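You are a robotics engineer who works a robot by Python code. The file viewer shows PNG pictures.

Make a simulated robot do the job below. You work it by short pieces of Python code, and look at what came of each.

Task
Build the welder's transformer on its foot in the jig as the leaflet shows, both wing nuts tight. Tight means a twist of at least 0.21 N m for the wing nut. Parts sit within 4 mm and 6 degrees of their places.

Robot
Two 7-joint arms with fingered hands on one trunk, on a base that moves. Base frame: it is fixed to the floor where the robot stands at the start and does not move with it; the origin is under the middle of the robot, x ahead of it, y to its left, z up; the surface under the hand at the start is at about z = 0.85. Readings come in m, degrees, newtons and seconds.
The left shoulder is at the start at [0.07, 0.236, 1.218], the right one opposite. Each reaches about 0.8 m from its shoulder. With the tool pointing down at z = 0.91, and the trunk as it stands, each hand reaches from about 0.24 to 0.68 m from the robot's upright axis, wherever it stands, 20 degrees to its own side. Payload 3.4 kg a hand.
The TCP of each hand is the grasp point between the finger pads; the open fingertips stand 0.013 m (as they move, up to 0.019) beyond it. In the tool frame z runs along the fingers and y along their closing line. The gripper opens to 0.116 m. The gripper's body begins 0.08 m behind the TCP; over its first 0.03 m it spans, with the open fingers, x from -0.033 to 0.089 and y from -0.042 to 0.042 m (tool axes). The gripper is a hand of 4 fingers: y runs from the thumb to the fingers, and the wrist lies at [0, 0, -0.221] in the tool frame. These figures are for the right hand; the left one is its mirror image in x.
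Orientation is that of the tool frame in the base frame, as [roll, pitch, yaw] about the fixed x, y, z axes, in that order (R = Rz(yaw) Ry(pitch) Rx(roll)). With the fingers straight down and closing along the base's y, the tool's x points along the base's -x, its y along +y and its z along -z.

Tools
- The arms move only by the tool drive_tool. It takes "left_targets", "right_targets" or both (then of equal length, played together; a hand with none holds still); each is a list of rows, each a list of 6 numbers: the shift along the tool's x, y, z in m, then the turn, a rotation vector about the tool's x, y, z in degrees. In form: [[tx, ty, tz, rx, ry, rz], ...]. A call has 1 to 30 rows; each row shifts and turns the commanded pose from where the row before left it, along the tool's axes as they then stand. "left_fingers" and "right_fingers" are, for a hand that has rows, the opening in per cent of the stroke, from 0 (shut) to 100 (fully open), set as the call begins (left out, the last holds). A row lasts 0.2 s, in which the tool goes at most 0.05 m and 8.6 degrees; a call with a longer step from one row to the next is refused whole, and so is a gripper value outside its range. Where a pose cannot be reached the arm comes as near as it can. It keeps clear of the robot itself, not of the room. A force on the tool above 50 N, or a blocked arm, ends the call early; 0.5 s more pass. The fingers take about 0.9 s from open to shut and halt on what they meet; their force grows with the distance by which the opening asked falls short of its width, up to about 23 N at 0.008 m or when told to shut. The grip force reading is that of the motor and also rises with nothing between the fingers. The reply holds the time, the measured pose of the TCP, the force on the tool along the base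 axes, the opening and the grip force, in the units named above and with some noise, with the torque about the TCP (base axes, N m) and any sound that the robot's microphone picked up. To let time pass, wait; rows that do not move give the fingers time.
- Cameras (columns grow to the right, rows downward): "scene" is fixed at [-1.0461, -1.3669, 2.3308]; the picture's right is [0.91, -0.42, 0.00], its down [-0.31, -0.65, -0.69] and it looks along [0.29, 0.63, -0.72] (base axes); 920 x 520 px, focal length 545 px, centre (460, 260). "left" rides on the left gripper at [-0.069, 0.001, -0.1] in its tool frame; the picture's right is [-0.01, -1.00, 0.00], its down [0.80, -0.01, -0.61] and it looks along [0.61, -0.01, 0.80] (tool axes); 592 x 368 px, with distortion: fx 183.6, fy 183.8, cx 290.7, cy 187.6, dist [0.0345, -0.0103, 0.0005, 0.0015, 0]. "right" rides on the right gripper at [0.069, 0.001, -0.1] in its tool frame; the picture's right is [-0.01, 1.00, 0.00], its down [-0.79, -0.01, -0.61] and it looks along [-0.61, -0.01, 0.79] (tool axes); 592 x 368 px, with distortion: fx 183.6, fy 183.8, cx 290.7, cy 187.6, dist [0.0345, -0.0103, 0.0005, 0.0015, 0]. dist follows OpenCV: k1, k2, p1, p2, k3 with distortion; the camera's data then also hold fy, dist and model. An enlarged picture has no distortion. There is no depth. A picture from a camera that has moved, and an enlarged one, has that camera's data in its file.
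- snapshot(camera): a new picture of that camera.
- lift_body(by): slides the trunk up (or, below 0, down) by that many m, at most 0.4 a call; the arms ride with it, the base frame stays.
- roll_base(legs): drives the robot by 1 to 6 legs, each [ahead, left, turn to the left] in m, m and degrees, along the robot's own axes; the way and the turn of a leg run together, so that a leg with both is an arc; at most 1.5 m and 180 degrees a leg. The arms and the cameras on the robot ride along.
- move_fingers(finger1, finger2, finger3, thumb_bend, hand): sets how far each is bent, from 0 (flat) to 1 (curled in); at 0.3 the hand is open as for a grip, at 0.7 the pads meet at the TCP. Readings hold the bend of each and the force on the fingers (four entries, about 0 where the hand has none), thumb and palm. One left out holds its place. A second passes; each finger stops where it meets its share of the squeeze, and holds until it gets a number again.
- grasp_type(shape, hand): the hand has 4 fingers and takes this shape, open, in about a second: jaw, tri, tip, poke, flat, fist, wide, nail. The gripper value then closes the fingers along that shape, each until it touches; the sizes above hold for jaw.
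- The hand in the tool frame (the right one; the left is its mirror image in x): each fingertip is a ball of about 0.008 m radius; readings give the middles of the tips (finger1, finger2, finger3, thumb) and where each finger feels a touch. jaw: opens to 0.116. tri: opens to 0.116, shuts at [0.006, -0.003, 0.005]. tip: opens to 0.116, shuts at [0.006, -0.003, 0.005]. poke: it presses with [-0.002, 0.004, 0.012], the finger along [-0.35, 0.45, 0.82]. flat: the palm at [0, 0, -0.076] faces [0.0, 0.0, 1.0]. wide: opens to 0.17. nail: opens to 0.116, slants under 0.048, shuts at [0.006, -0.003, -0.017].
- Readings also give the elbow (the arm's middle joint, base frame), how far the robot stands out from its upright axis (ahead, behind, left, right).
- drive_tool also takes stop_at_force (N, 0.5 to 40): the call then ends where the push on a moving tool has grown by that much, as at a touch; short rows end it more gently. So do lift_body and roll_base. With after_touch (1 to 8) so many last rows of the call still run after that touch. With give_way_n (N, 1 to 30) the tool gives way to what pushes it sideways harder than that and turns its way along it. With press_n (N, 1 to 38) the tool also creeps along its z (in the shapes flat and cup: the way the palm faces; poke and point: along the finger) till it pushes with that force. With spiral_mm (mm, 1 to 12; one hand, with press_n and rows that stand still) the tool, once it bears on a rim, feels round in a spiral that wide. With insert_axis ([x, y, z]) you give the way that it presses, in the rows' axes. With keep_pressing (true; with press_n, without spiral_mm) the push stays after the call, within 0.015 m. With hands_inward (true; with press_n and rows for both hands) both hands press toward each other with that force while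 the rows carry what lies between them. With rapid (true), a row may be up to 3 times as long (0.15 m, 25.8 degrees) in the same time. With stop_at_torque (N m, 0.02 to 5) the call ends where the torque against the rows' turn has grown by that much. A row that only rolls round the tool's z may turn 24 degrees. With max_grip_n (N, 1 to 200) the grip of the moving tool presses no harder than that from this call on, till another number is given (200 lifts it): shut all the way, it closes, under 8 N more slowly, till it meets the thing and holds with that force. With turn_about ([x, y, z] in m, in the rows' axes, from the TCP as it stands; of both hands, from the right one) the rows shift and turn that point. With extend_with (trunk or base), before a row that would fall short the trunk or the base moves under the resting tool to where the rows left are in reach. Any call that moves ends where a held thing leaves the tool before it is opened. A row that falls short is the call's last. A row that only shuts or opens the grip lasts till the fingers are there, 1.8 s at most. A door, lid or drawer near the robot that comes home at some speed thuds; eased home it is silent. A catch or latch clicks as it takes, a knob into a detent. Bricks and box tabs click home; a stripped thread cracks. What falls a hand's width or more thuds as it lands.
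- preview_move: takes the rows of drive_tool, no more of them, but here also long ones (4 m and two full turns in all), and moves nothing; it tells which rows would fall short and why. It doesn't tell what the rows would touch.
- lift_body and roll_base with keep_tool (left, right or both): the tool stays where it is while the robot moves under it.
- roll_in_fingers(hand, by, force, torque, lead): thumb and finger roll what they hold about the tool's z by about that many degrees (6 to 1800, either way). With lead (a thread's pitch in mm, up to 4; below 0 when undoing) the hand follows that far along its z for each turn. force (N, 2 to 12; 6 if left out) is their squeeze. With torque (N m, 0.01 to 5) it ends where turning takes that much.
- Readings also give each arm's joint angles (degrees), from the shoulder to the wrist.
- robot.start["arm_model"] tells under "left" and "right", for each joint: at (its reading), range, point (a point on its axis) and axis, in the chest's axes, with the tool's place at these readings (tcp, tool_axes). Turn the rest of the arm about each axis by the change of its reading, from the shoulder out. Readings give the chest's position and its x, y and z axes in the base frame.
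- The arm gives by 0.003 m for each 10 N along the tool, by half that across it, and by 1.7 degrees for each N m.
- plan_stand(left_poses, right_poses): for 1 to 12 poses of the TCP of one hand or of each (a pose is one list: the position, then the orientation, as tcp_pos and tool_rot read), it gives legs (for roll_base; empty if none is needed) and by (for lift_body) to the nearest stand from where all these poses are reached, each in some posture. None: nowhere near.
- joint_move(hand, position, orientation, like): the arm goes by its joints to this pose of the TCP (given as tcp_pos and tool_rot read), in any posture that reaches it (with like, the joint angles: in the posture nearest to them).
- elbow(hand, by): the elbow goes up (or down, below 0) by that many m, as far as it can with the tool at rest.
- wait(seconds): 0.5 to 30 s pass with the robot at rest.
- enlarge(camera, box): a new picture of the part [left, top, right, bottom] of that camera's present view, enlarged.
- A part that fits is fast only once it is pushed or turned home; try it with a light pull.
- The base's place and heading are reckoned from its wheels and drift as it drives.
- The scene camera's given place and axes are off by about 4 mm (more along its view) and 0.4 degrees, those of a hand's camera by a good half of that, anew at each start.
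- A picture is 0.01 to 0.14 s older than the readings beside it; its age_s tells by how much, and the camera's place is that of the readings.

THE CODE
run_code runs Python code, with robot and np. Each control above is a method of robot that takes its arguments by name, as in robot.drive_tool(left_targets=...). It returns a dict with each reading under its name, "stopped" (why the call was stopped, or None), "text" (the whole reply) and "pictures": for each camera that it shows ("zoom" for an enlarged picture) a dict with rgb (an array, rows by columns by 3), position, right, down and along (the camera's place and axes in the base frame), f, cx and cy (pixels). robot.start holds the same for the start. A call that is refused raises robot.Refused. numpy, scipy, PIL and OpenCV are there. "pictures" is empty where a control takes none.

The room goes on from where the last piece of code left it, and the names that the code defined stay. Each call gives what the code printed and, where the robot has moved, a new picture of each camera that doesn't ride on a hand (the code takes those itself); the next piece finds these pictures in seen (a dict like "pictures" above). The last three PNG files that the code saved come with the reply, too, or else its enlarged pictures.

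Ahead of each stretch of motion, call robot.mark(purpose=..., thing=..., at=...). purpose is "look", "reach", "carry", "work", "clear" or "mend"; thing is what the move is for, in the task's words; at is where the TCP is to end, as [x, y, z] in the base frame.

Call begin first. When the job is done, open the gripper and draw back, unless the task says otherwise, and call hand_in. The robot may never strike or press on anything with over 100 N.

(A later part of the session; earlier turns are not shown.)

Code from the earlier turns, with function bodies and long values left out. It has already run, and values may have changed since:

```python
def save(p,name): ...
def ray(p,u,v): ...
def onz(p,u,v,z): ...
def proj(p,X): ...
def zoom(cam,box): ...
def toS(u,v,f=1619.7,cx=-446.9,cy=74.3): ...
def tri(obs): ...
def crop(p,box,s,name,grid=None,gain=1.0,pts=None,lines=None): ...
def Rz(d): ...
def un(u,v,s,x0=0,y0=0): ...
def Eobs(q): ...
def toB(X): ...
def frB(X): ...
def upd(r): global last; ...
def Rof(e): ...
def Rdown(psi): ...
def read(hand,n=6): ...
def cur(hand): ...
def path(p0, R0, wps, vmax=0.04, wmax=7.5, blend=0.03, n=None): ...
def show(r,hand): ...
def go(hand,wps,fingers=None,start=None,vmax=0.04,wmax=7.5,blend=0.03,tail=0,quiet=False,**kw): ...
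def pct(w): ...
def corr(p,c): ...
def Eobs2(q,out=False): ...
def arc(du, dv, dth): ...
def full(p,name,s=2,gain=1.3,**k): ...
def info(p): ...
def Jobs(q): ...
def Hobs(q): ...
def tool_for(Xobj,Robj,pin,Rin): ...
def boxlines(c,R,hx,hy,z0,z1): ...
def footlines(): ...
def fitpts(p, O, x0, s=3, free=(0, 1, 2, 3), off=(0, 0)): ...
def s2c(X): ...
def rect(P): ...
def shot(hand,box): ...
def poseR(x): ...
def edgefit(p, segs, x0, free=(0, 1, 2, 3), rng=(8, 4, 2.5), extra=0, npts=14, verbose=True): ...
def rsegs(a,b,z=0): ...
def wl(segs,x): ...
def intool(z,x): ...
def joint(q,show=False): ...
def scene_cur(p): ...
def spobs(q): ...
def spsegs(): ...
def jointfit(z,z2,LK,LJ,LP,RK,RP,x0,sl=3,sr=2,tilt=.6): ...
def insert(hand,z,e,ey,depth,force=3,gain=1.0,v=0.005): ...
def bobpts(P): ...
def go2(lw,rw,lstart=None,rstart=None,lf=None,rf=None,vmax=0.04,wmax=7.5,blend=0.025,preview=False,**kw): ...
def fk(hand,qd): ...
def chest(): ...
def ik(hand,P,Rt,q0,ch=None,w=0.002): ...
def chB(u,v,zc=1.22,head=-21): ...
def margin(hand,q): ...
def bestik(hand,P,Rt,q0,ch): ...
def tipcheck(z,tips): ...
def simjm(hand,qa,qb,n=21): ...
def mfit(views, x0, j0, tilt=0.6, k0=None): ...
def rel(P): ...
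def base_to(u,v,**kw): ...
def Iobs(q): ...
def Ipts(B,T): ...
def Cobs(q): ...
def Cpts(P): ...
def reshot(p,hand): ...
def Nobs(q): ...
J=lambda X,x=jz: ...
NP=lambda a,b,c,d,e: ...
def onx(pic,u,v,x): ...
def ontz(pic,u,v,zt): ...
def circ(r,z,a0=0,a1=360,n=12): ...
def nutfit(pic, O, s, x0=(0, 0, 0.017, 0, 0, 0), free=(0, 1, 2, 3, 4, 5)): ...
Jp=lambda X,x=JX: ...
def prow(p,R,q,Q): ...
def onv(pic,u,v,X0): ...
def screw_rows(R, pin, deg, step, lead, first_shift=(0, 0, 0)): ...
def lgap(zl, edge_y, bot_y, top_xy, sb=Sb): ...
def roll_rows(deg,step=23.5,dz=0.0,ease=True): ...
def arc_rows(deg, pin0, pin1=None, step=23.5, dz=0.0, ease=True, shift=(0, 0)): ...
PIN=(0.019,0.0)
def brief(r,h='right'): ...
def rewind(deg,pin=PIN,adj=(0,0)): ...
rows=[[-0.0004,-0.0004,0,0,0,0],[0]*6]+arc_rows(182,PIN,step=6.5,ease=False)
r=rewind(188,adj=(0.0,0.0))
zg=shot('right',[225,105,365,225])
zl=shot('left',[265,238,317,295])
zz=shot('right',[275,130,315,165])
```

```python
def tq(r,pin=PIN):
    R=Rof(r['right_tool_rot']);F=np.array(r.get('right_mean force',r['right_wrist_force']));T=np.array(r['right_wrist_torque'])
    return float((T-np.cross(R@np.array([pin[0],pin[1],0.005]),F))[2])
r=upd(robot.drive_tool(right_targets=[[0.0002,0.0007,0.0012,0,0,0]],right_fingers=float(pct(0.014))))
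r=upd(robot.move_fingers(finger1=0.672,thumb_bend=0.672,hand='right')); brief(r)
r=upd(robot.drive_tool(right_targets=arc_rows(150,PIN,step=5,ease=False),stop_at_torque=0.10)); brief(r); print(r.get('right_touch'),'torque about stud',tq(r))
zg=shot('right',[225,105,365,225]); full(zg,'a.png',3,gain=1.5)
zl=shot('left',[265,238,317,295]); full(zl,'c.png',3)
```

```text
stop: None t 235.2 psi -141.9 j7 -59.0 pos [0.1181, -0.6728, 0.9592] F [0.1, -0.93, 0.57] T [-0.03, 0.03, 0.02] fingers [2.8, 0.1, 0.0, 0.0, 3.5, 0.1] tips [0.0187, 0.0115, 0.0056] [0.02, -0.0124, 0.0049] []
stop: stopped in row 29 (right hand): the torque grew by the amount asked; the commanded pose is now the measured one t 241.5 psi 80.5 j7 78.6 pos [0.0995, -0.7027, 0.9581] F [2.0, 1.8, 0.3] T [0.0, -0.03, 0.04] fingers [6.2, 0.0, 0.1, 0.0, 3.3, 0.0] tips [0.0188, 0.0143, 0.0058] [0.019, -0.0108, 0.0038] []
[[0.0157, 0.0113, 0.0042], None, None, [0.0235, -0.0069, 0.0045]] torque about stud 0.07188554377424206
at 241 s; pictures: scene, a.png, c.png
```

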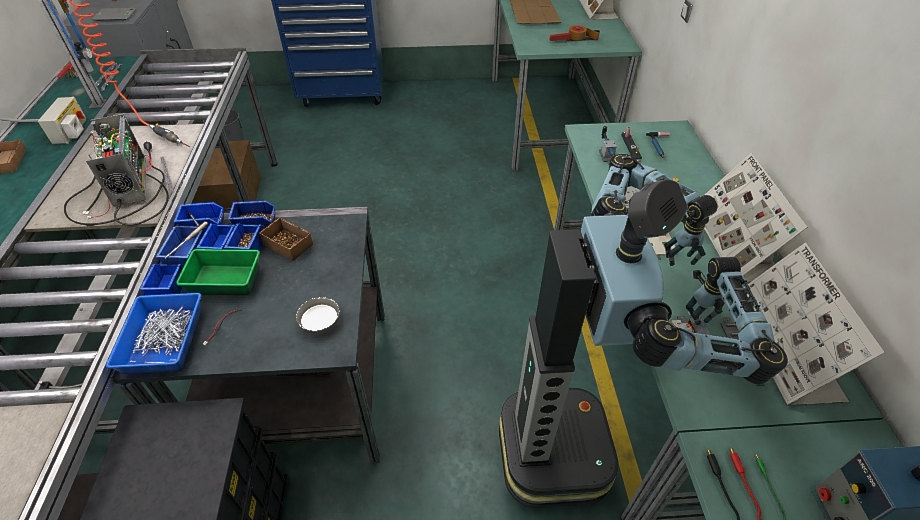

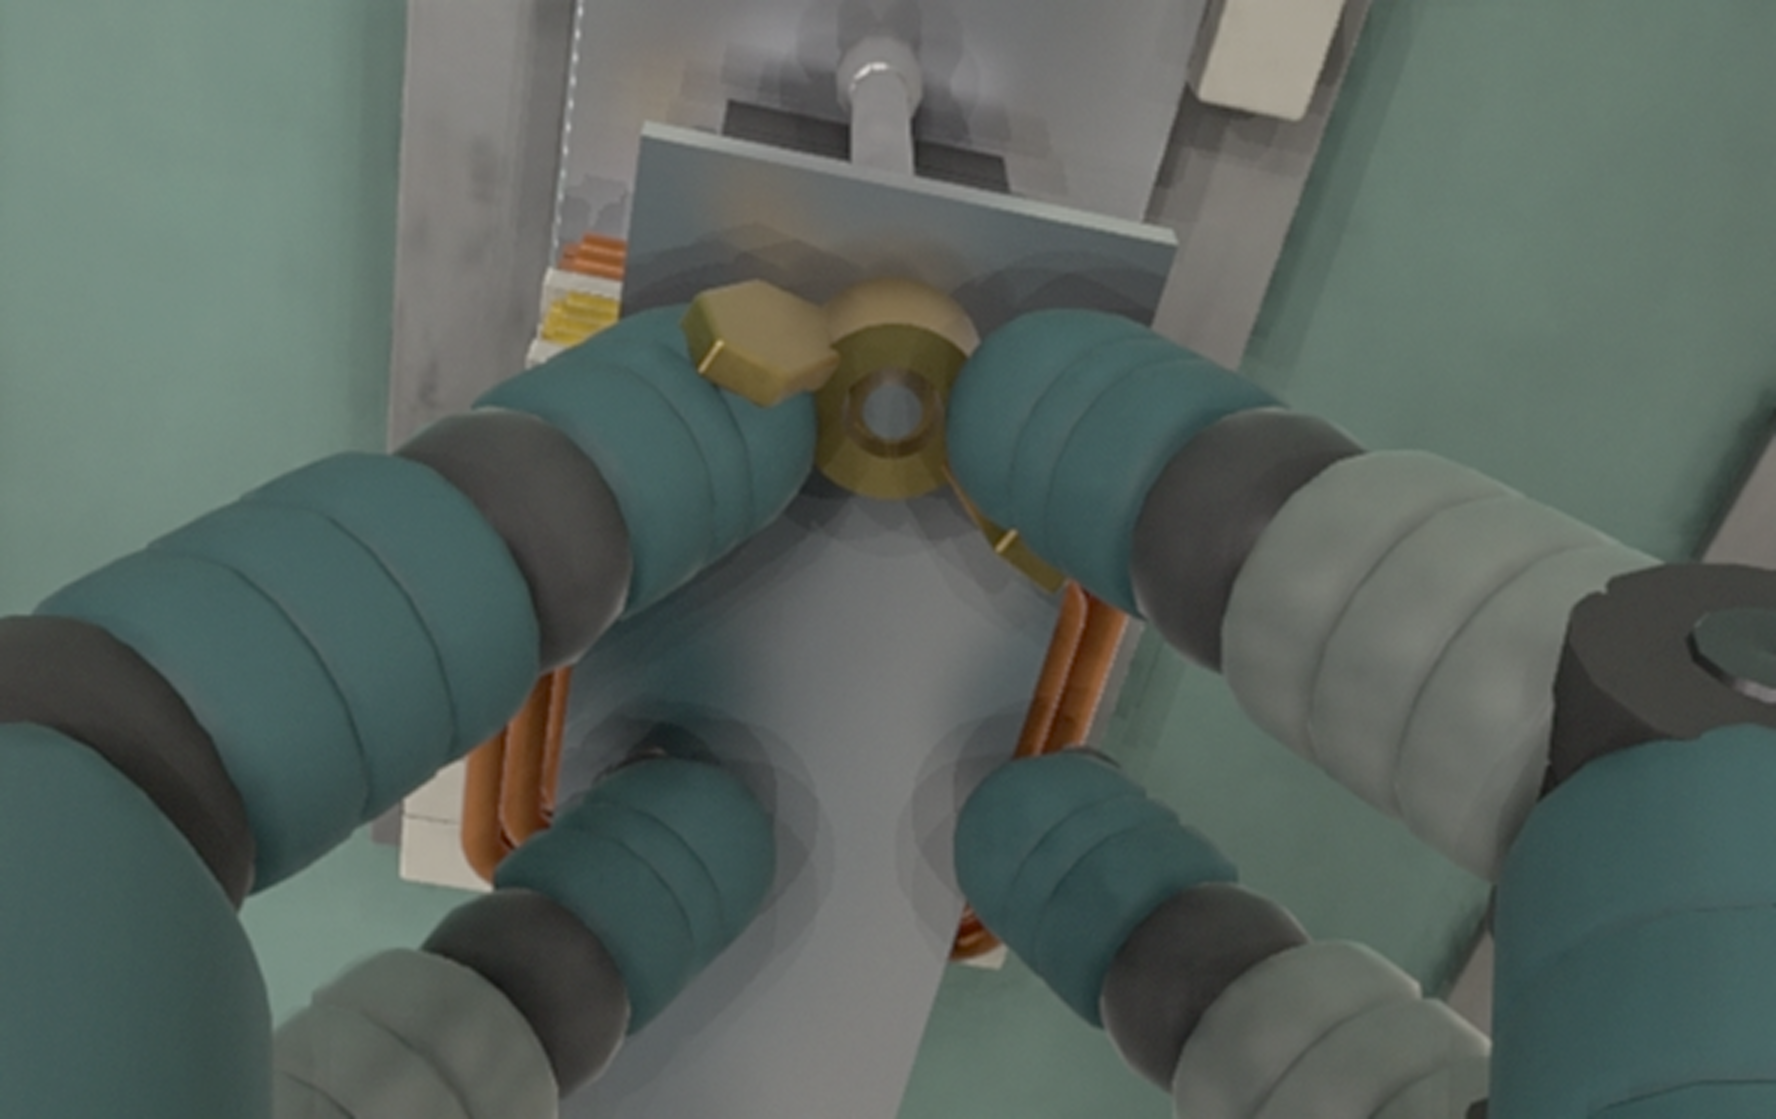

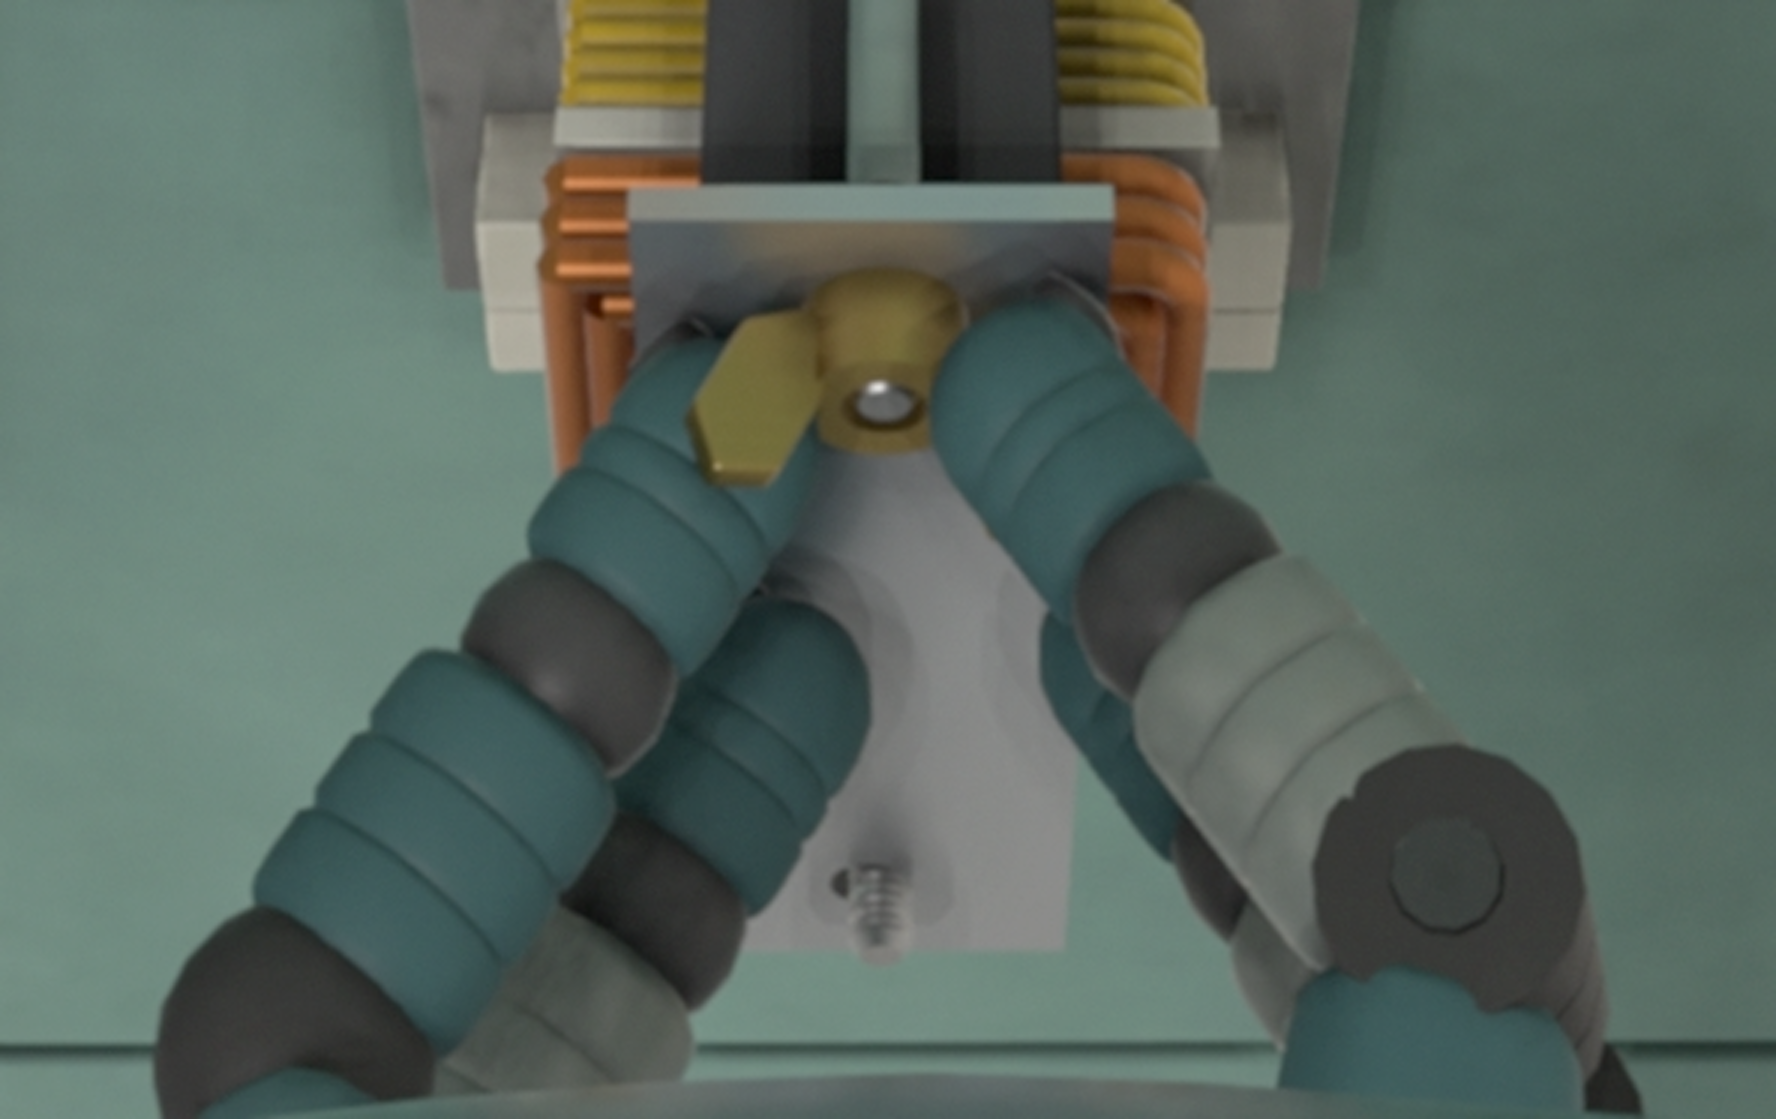

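```python
rows=[[0.0004,0.0016,-0.0006,0,0,0]]+arc_rows(15,PIN,step=3,ease=False)+[[0]*6]*3
r=upd(robot.drive_tool(right_targets=rows,stop_at_torque=0.2)); brief(r); print(r.get('right_touch'),'torque about stud',tq(r))
zg=shot('right',[225,105,365,225]); full(zg,'a.png',3,gain=1.5)
zl=shot('left',[265,238,317,295]); full(zl,'c.png',3)
```

```text
stop: None t 243.3 psi 66.2 j7 93.4 pos [0.0968, -0.7013, 0.96] F [1.74, 0.78, 0.56] T [-0.01, -0.05, 0.09] fingers [7.1, 0.1, 0.0, 0.0, 5.0, 0.0] tips [0.0193, 0.0134, 0.005] [0.0188, -0.0139, 0.0056] []
[[0.0148, 0.0121, 0.0046], None, None, [0.0225, -0.0109, 0.0051]] torque about stud 0.11432723596394366
at 243 s; pictures: scene, a.png, c.png
```

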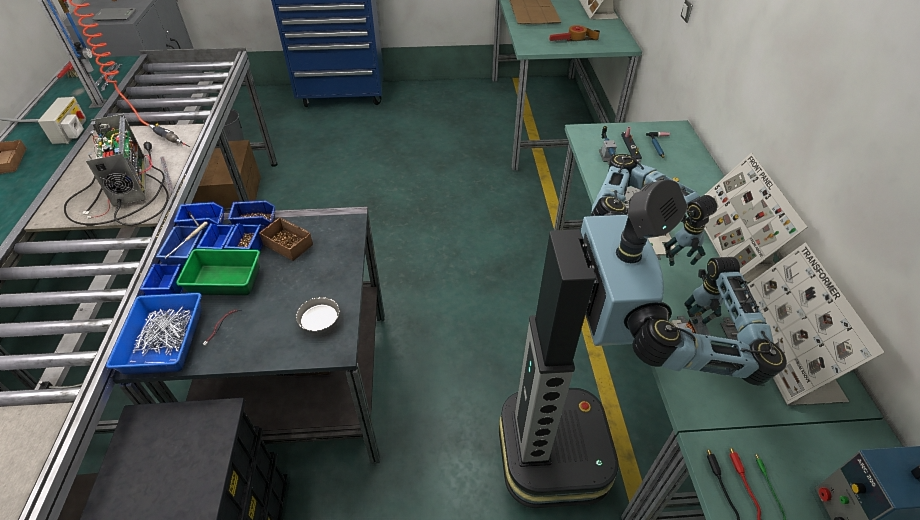

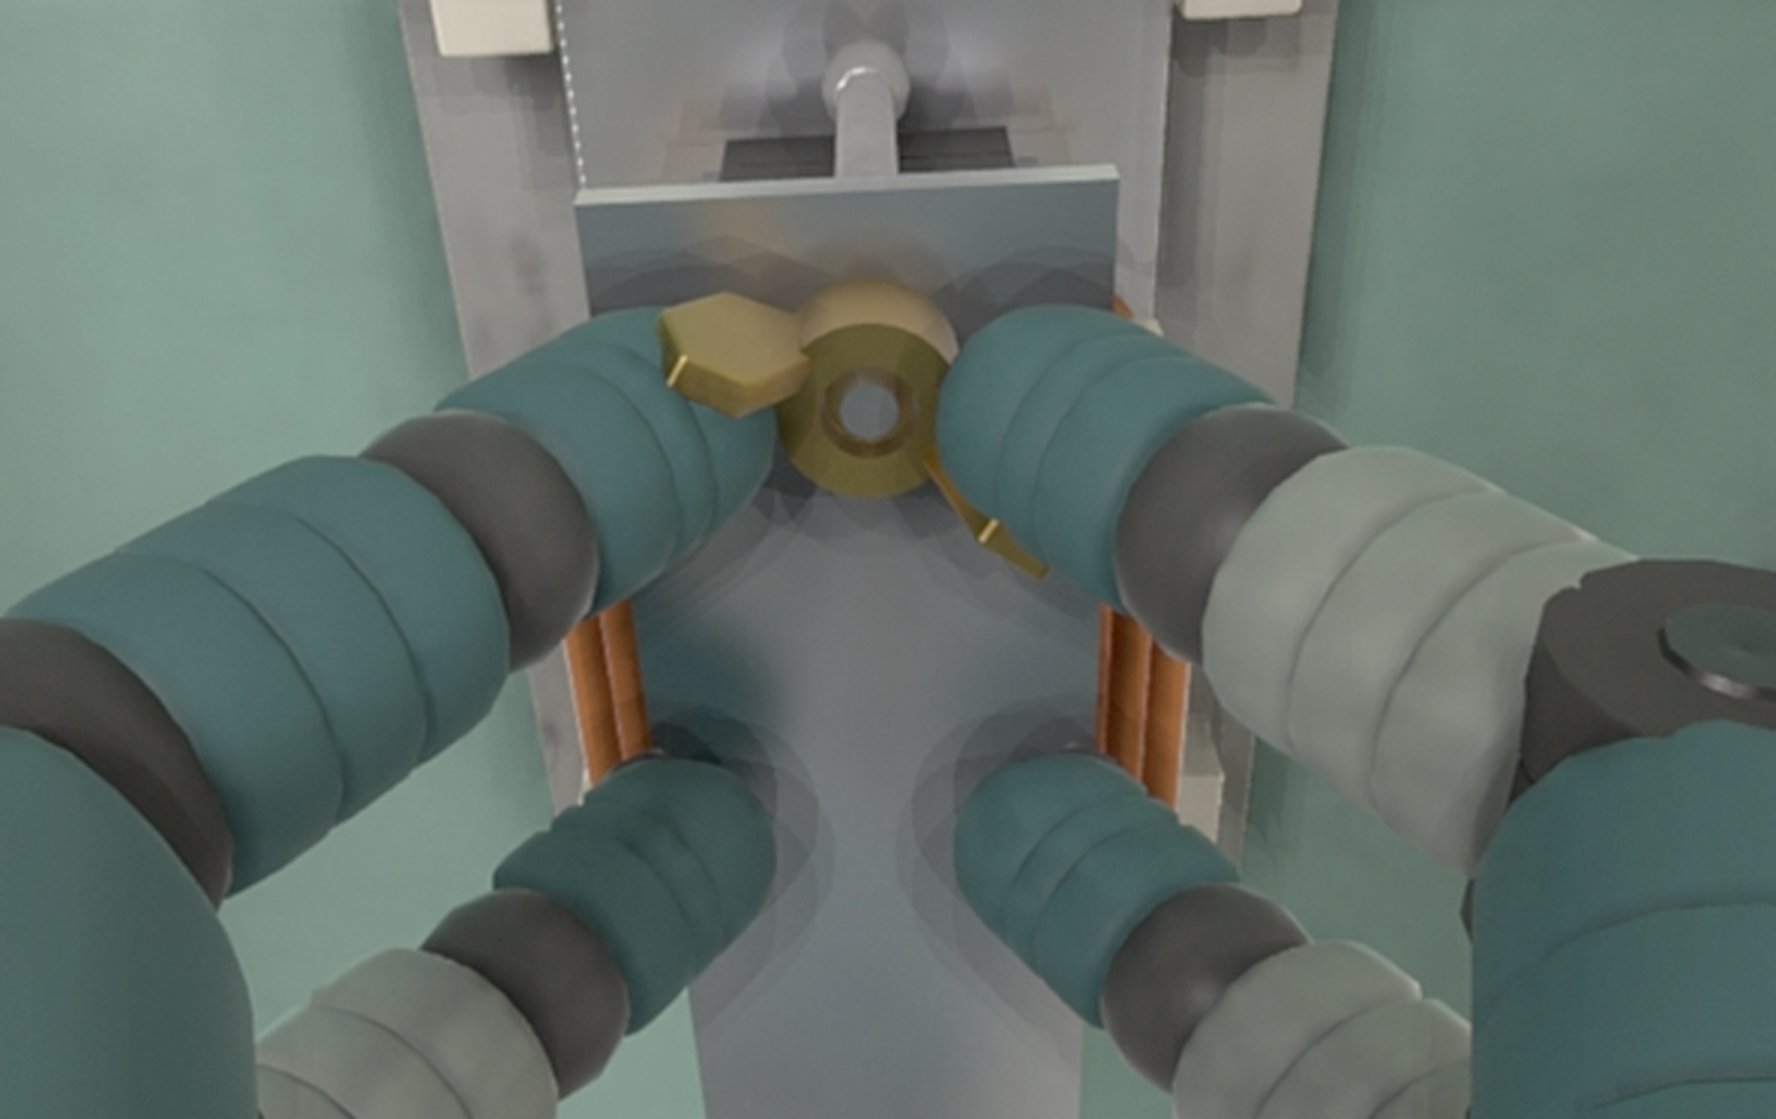

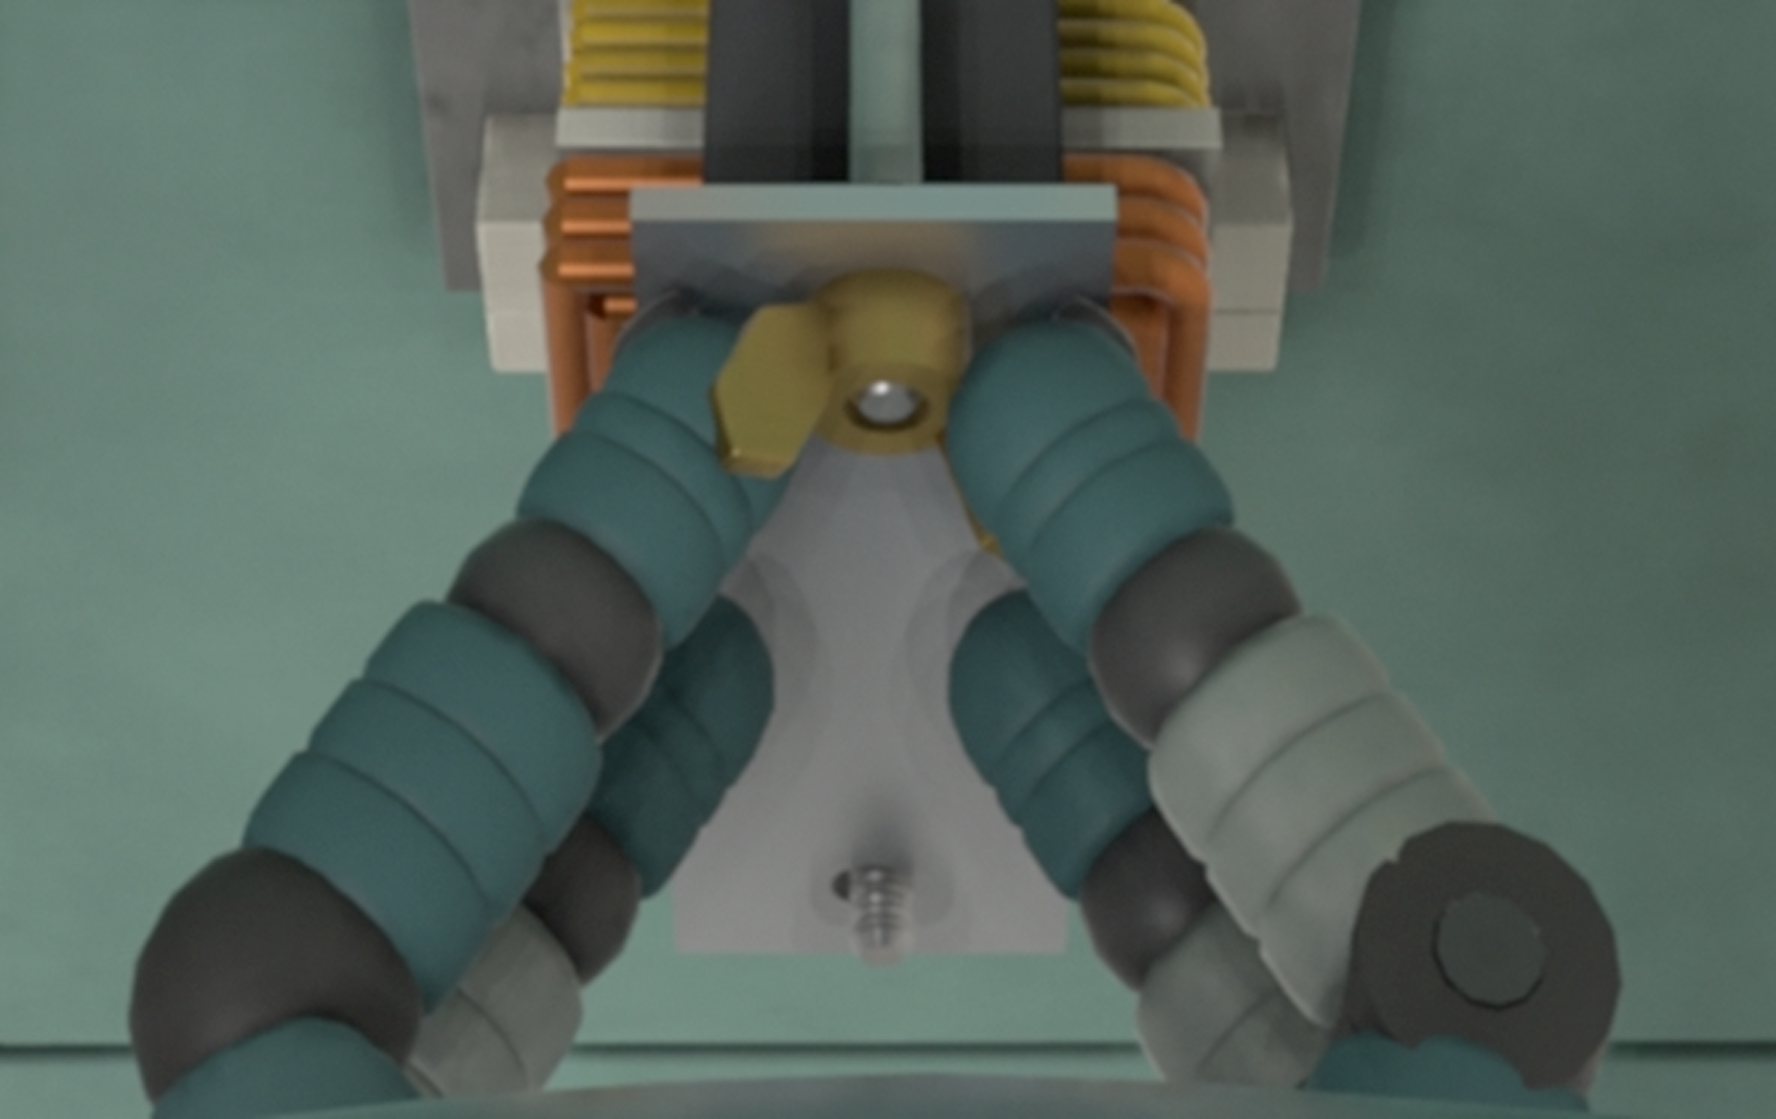

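```python
r=upd(robot.move_fingers(finger1=0.688,thumb_bend=0.688,hand='right')); brief(r); print(r.get('right_touch'),'torque about stud',tq(r))
rows=[[0.0003,0.0005,0,0,0,0]]+arc_rows(24,PIN,step=3,ease=False)+[[0]*6]*3
r=upd(robot.drive_tool(right_targets=rows,stop_at_torque=0.2)); brief(r); print(r.get('right_touch'),'torque about stud',tq(r))
zg=shot('right',[225,105,365,225]); full(zg,'a.png',3,gain=1.5)
zl=shot('left',[265,238,317,295]); full(zl,'c.png',3)
```

```text
stop: None t 244.3 psi 66.2 j7 93.3 pos [0.0954, -0.7007, 0.9591] F [0.57, 1.76, 0.59] T [0.01, -0.03, 0.17] fingers [8.7, 0.1, 0.0, 0.0, 8.1, 0.0] tips [0.0193, 0.0134, 0.005] [0.0183, -0.0099, 0.0052] []
[[0.0154, 0.0104, 0.0056], None, None, [0.022, -0.0072, 0.0053]] torque about stud 0.16645774727143275
stop: None t 246.7 psi 42.1 j7 118.7 pos [0.0925, -0.6967, 0.9602] F [2.59, -0.87, 0.39] T [-0.05, -0.01, 0.19] fingers [10.1, 0.0, 0.1, 0.0, 8.5, 0.1] tips [0.0188, 0.0113, 0.0054] [0.0193, -0.0121, 0.0047] []
[[0.0152, 0.0109, 0.0052], None, None, [0.0241, -0.0102, 0.0044]] torque about stud 0.23521233932348629
at 247 s; pictures: scene, a.png, c.png
```

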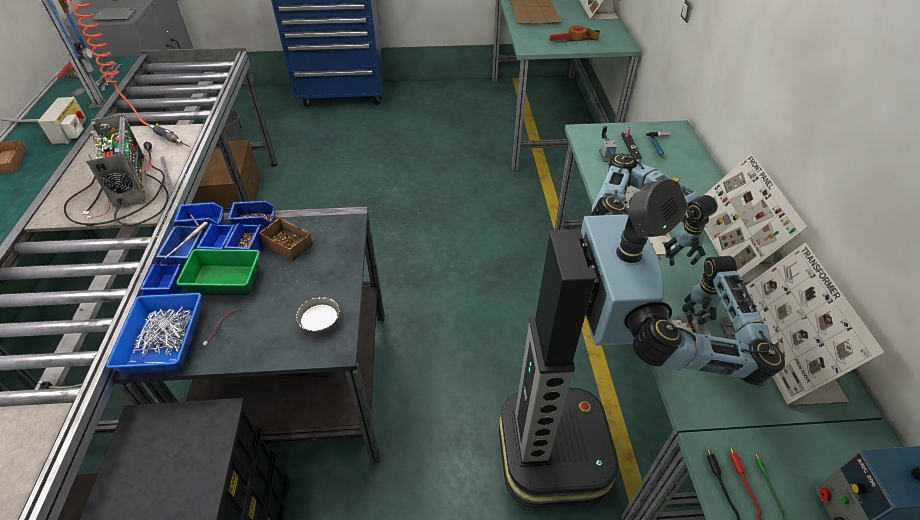

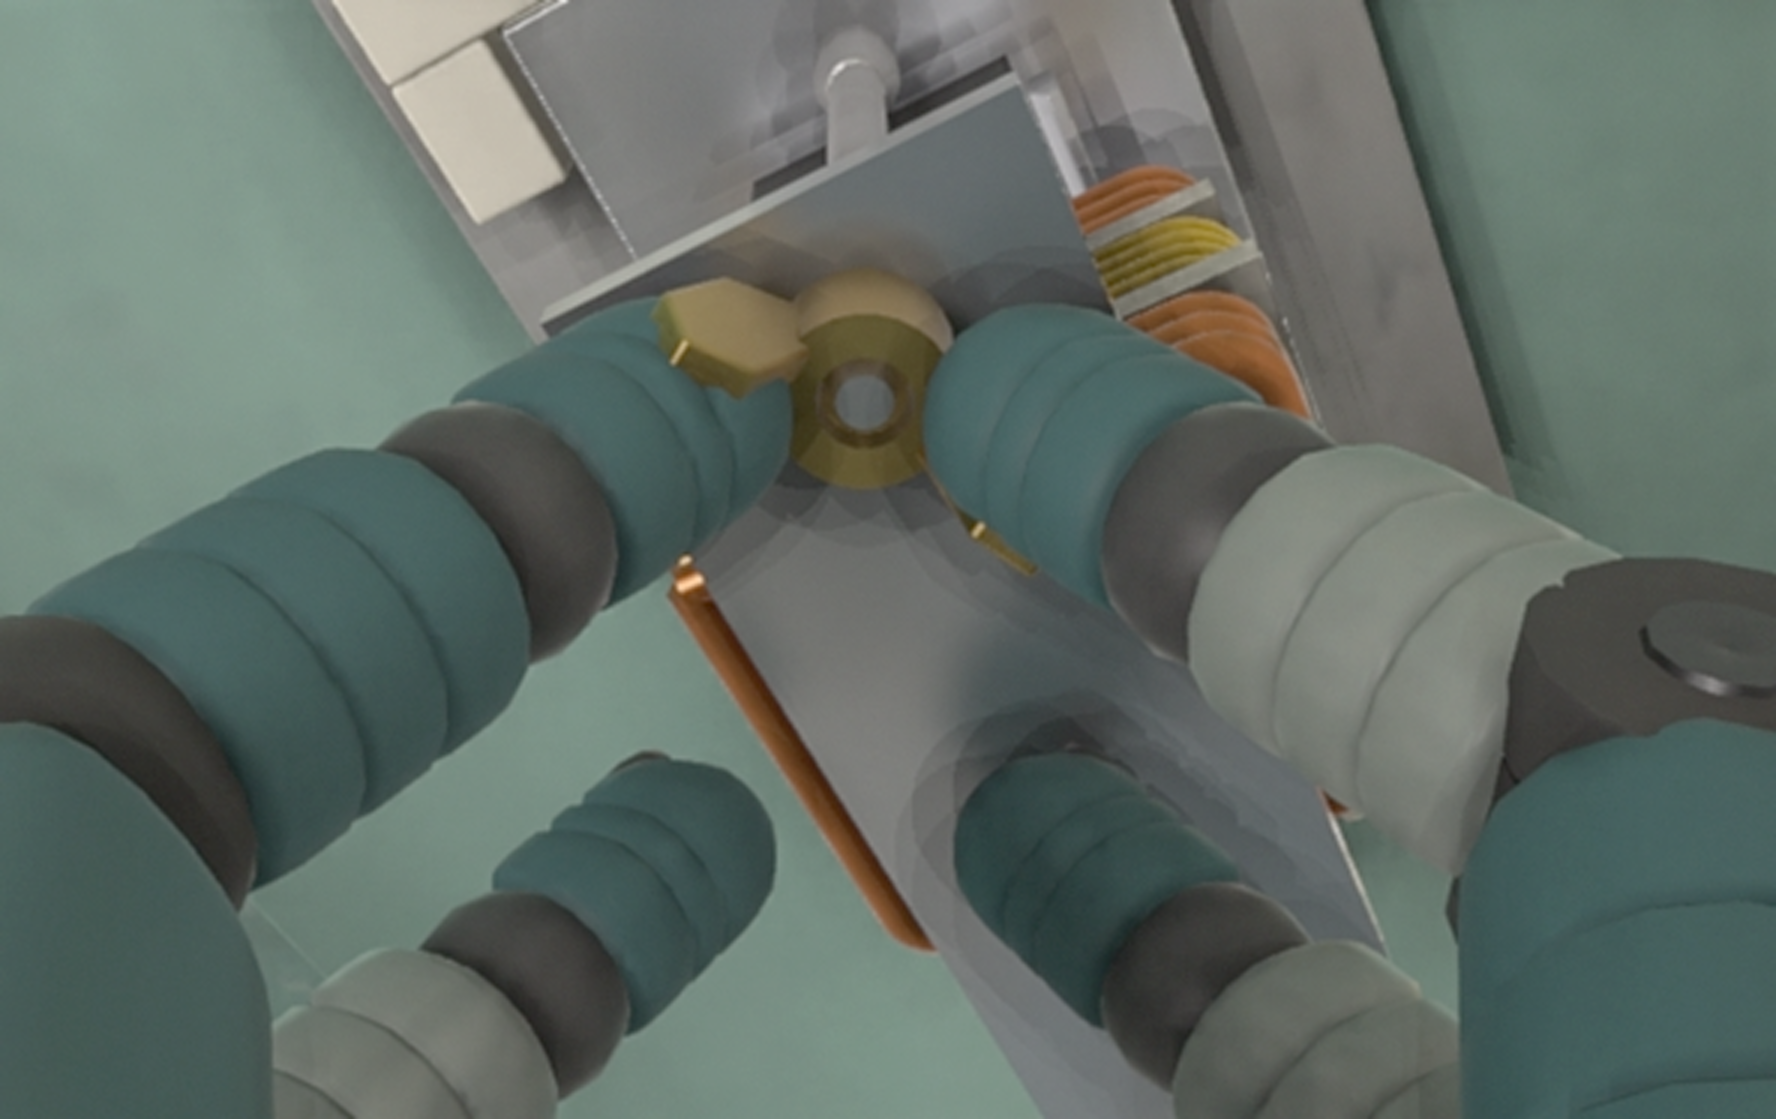

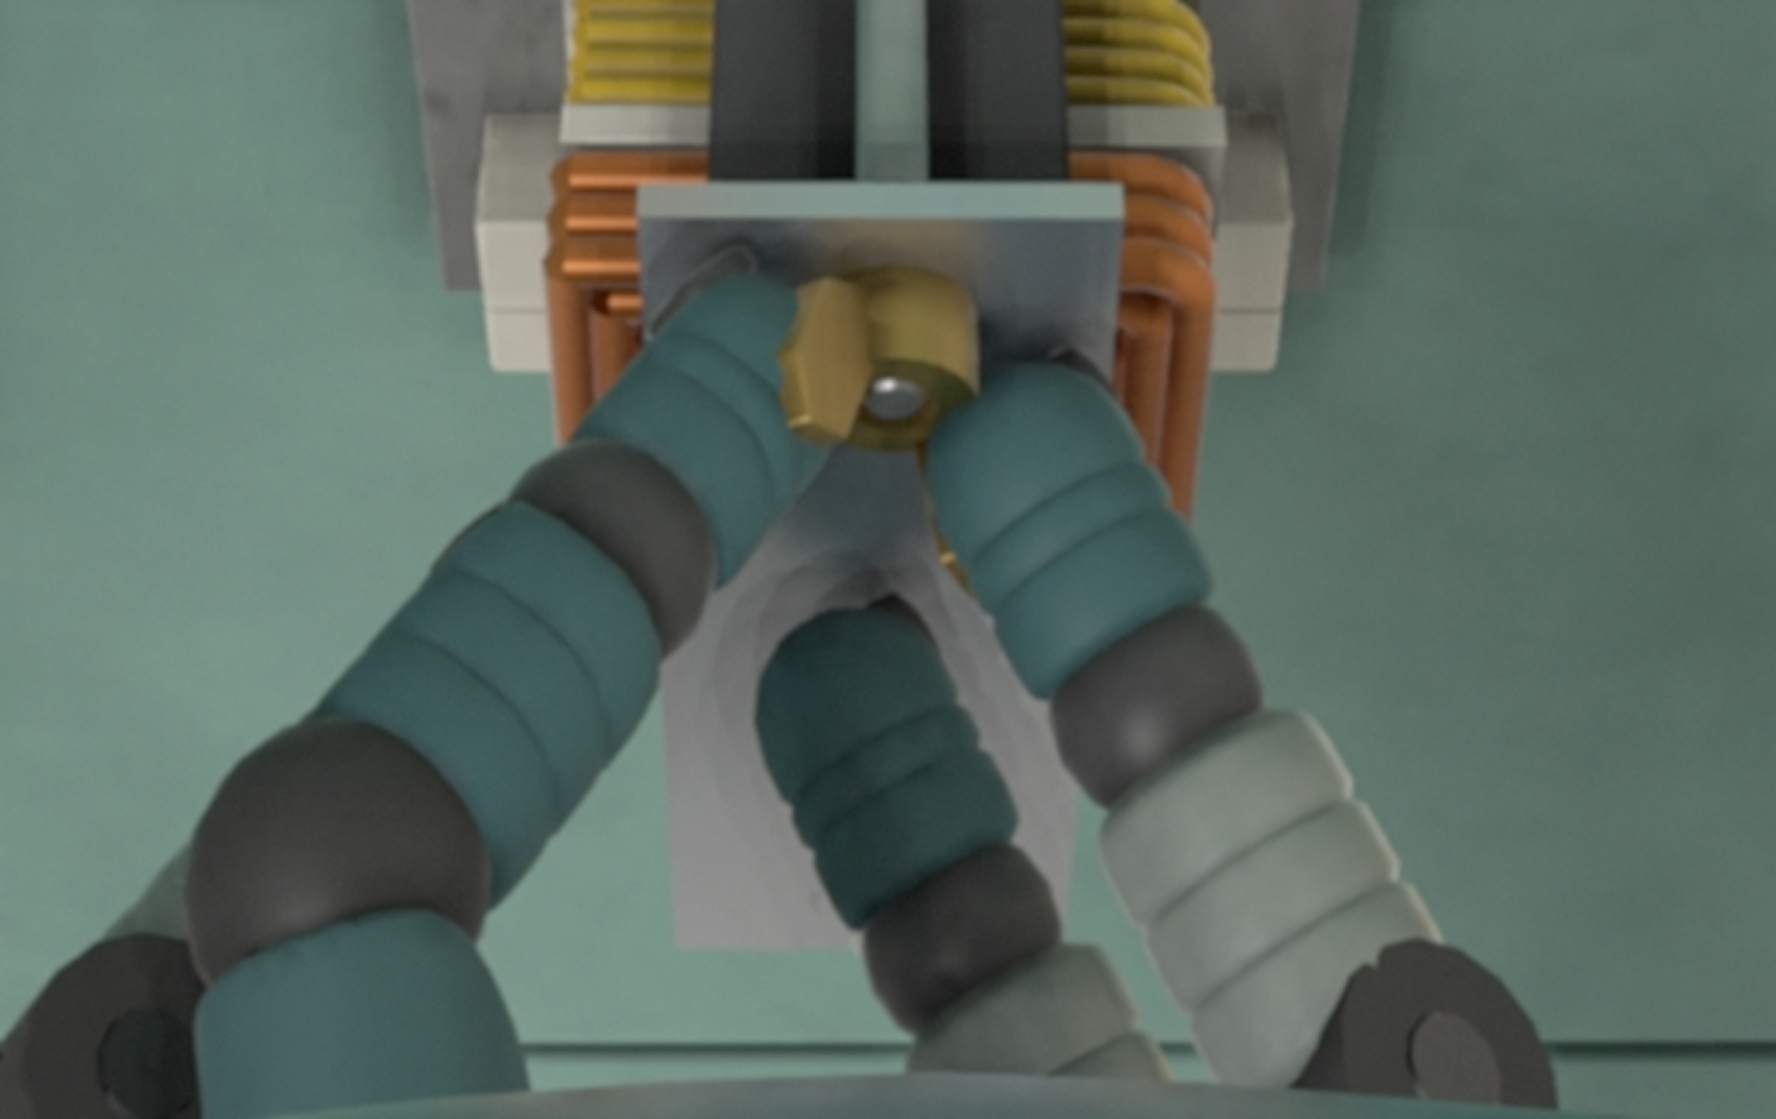

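```python
rows=[[0.0002,0.0003,0,0,0,0]]+arc_rows(21,PIN,step=3,ease=False)+[[0]*6]*3
r=upd(robot.drive_tool(right_targets=rows,stop_at_torque=0.18)); brief(r); print(r.get('right_touch'),'torque about stud',tq(r))
r=upd(robot.wait(seconds=0.5)); brief(r); print('torque about stud',tq(r))
zg=shot('right',[225,105,365,225]); full(zg,'a.png',3,gain=1.5)
zl=shot('left',[265,238,317,295]); full(zl,'c.png',3)
```

```text
stop: None t 249.0 psi 21.2 j7 139.9 pos [0.0863, -0.6904, 0.96] F [2.16, -0.34, 0.42] T [0.01, -0.04, 0.19] fingers [10.1, 0.0, 0.1, 0.0, 8.3, 0.1] tips [0.0188, 0.0118, 0.005] [0.0203, -0.013, 0.0053] []
[[0.0148, 0.0104, 0.0048], None, None, [0.0237, -0.0106, 0.0052]] torque about stud 0.21093943799464993
stop: None t 249.5 psi 21.3 j7 139.9 pos [0.0863, -0.6905, 0.96] F [1.87, 0.16, 0.21] T [-0.01, 0.01, 0.2] fingers [10.1, 0.0, 0.1, 0.0, 8.2, 0.0] tips [0.0188, 0.0118, 0.005] [0.02, -0.0126, 0.0061] []
torque about stud 0.21014143108092587
at 250 s; pictures: scene, a.png, c.png
```

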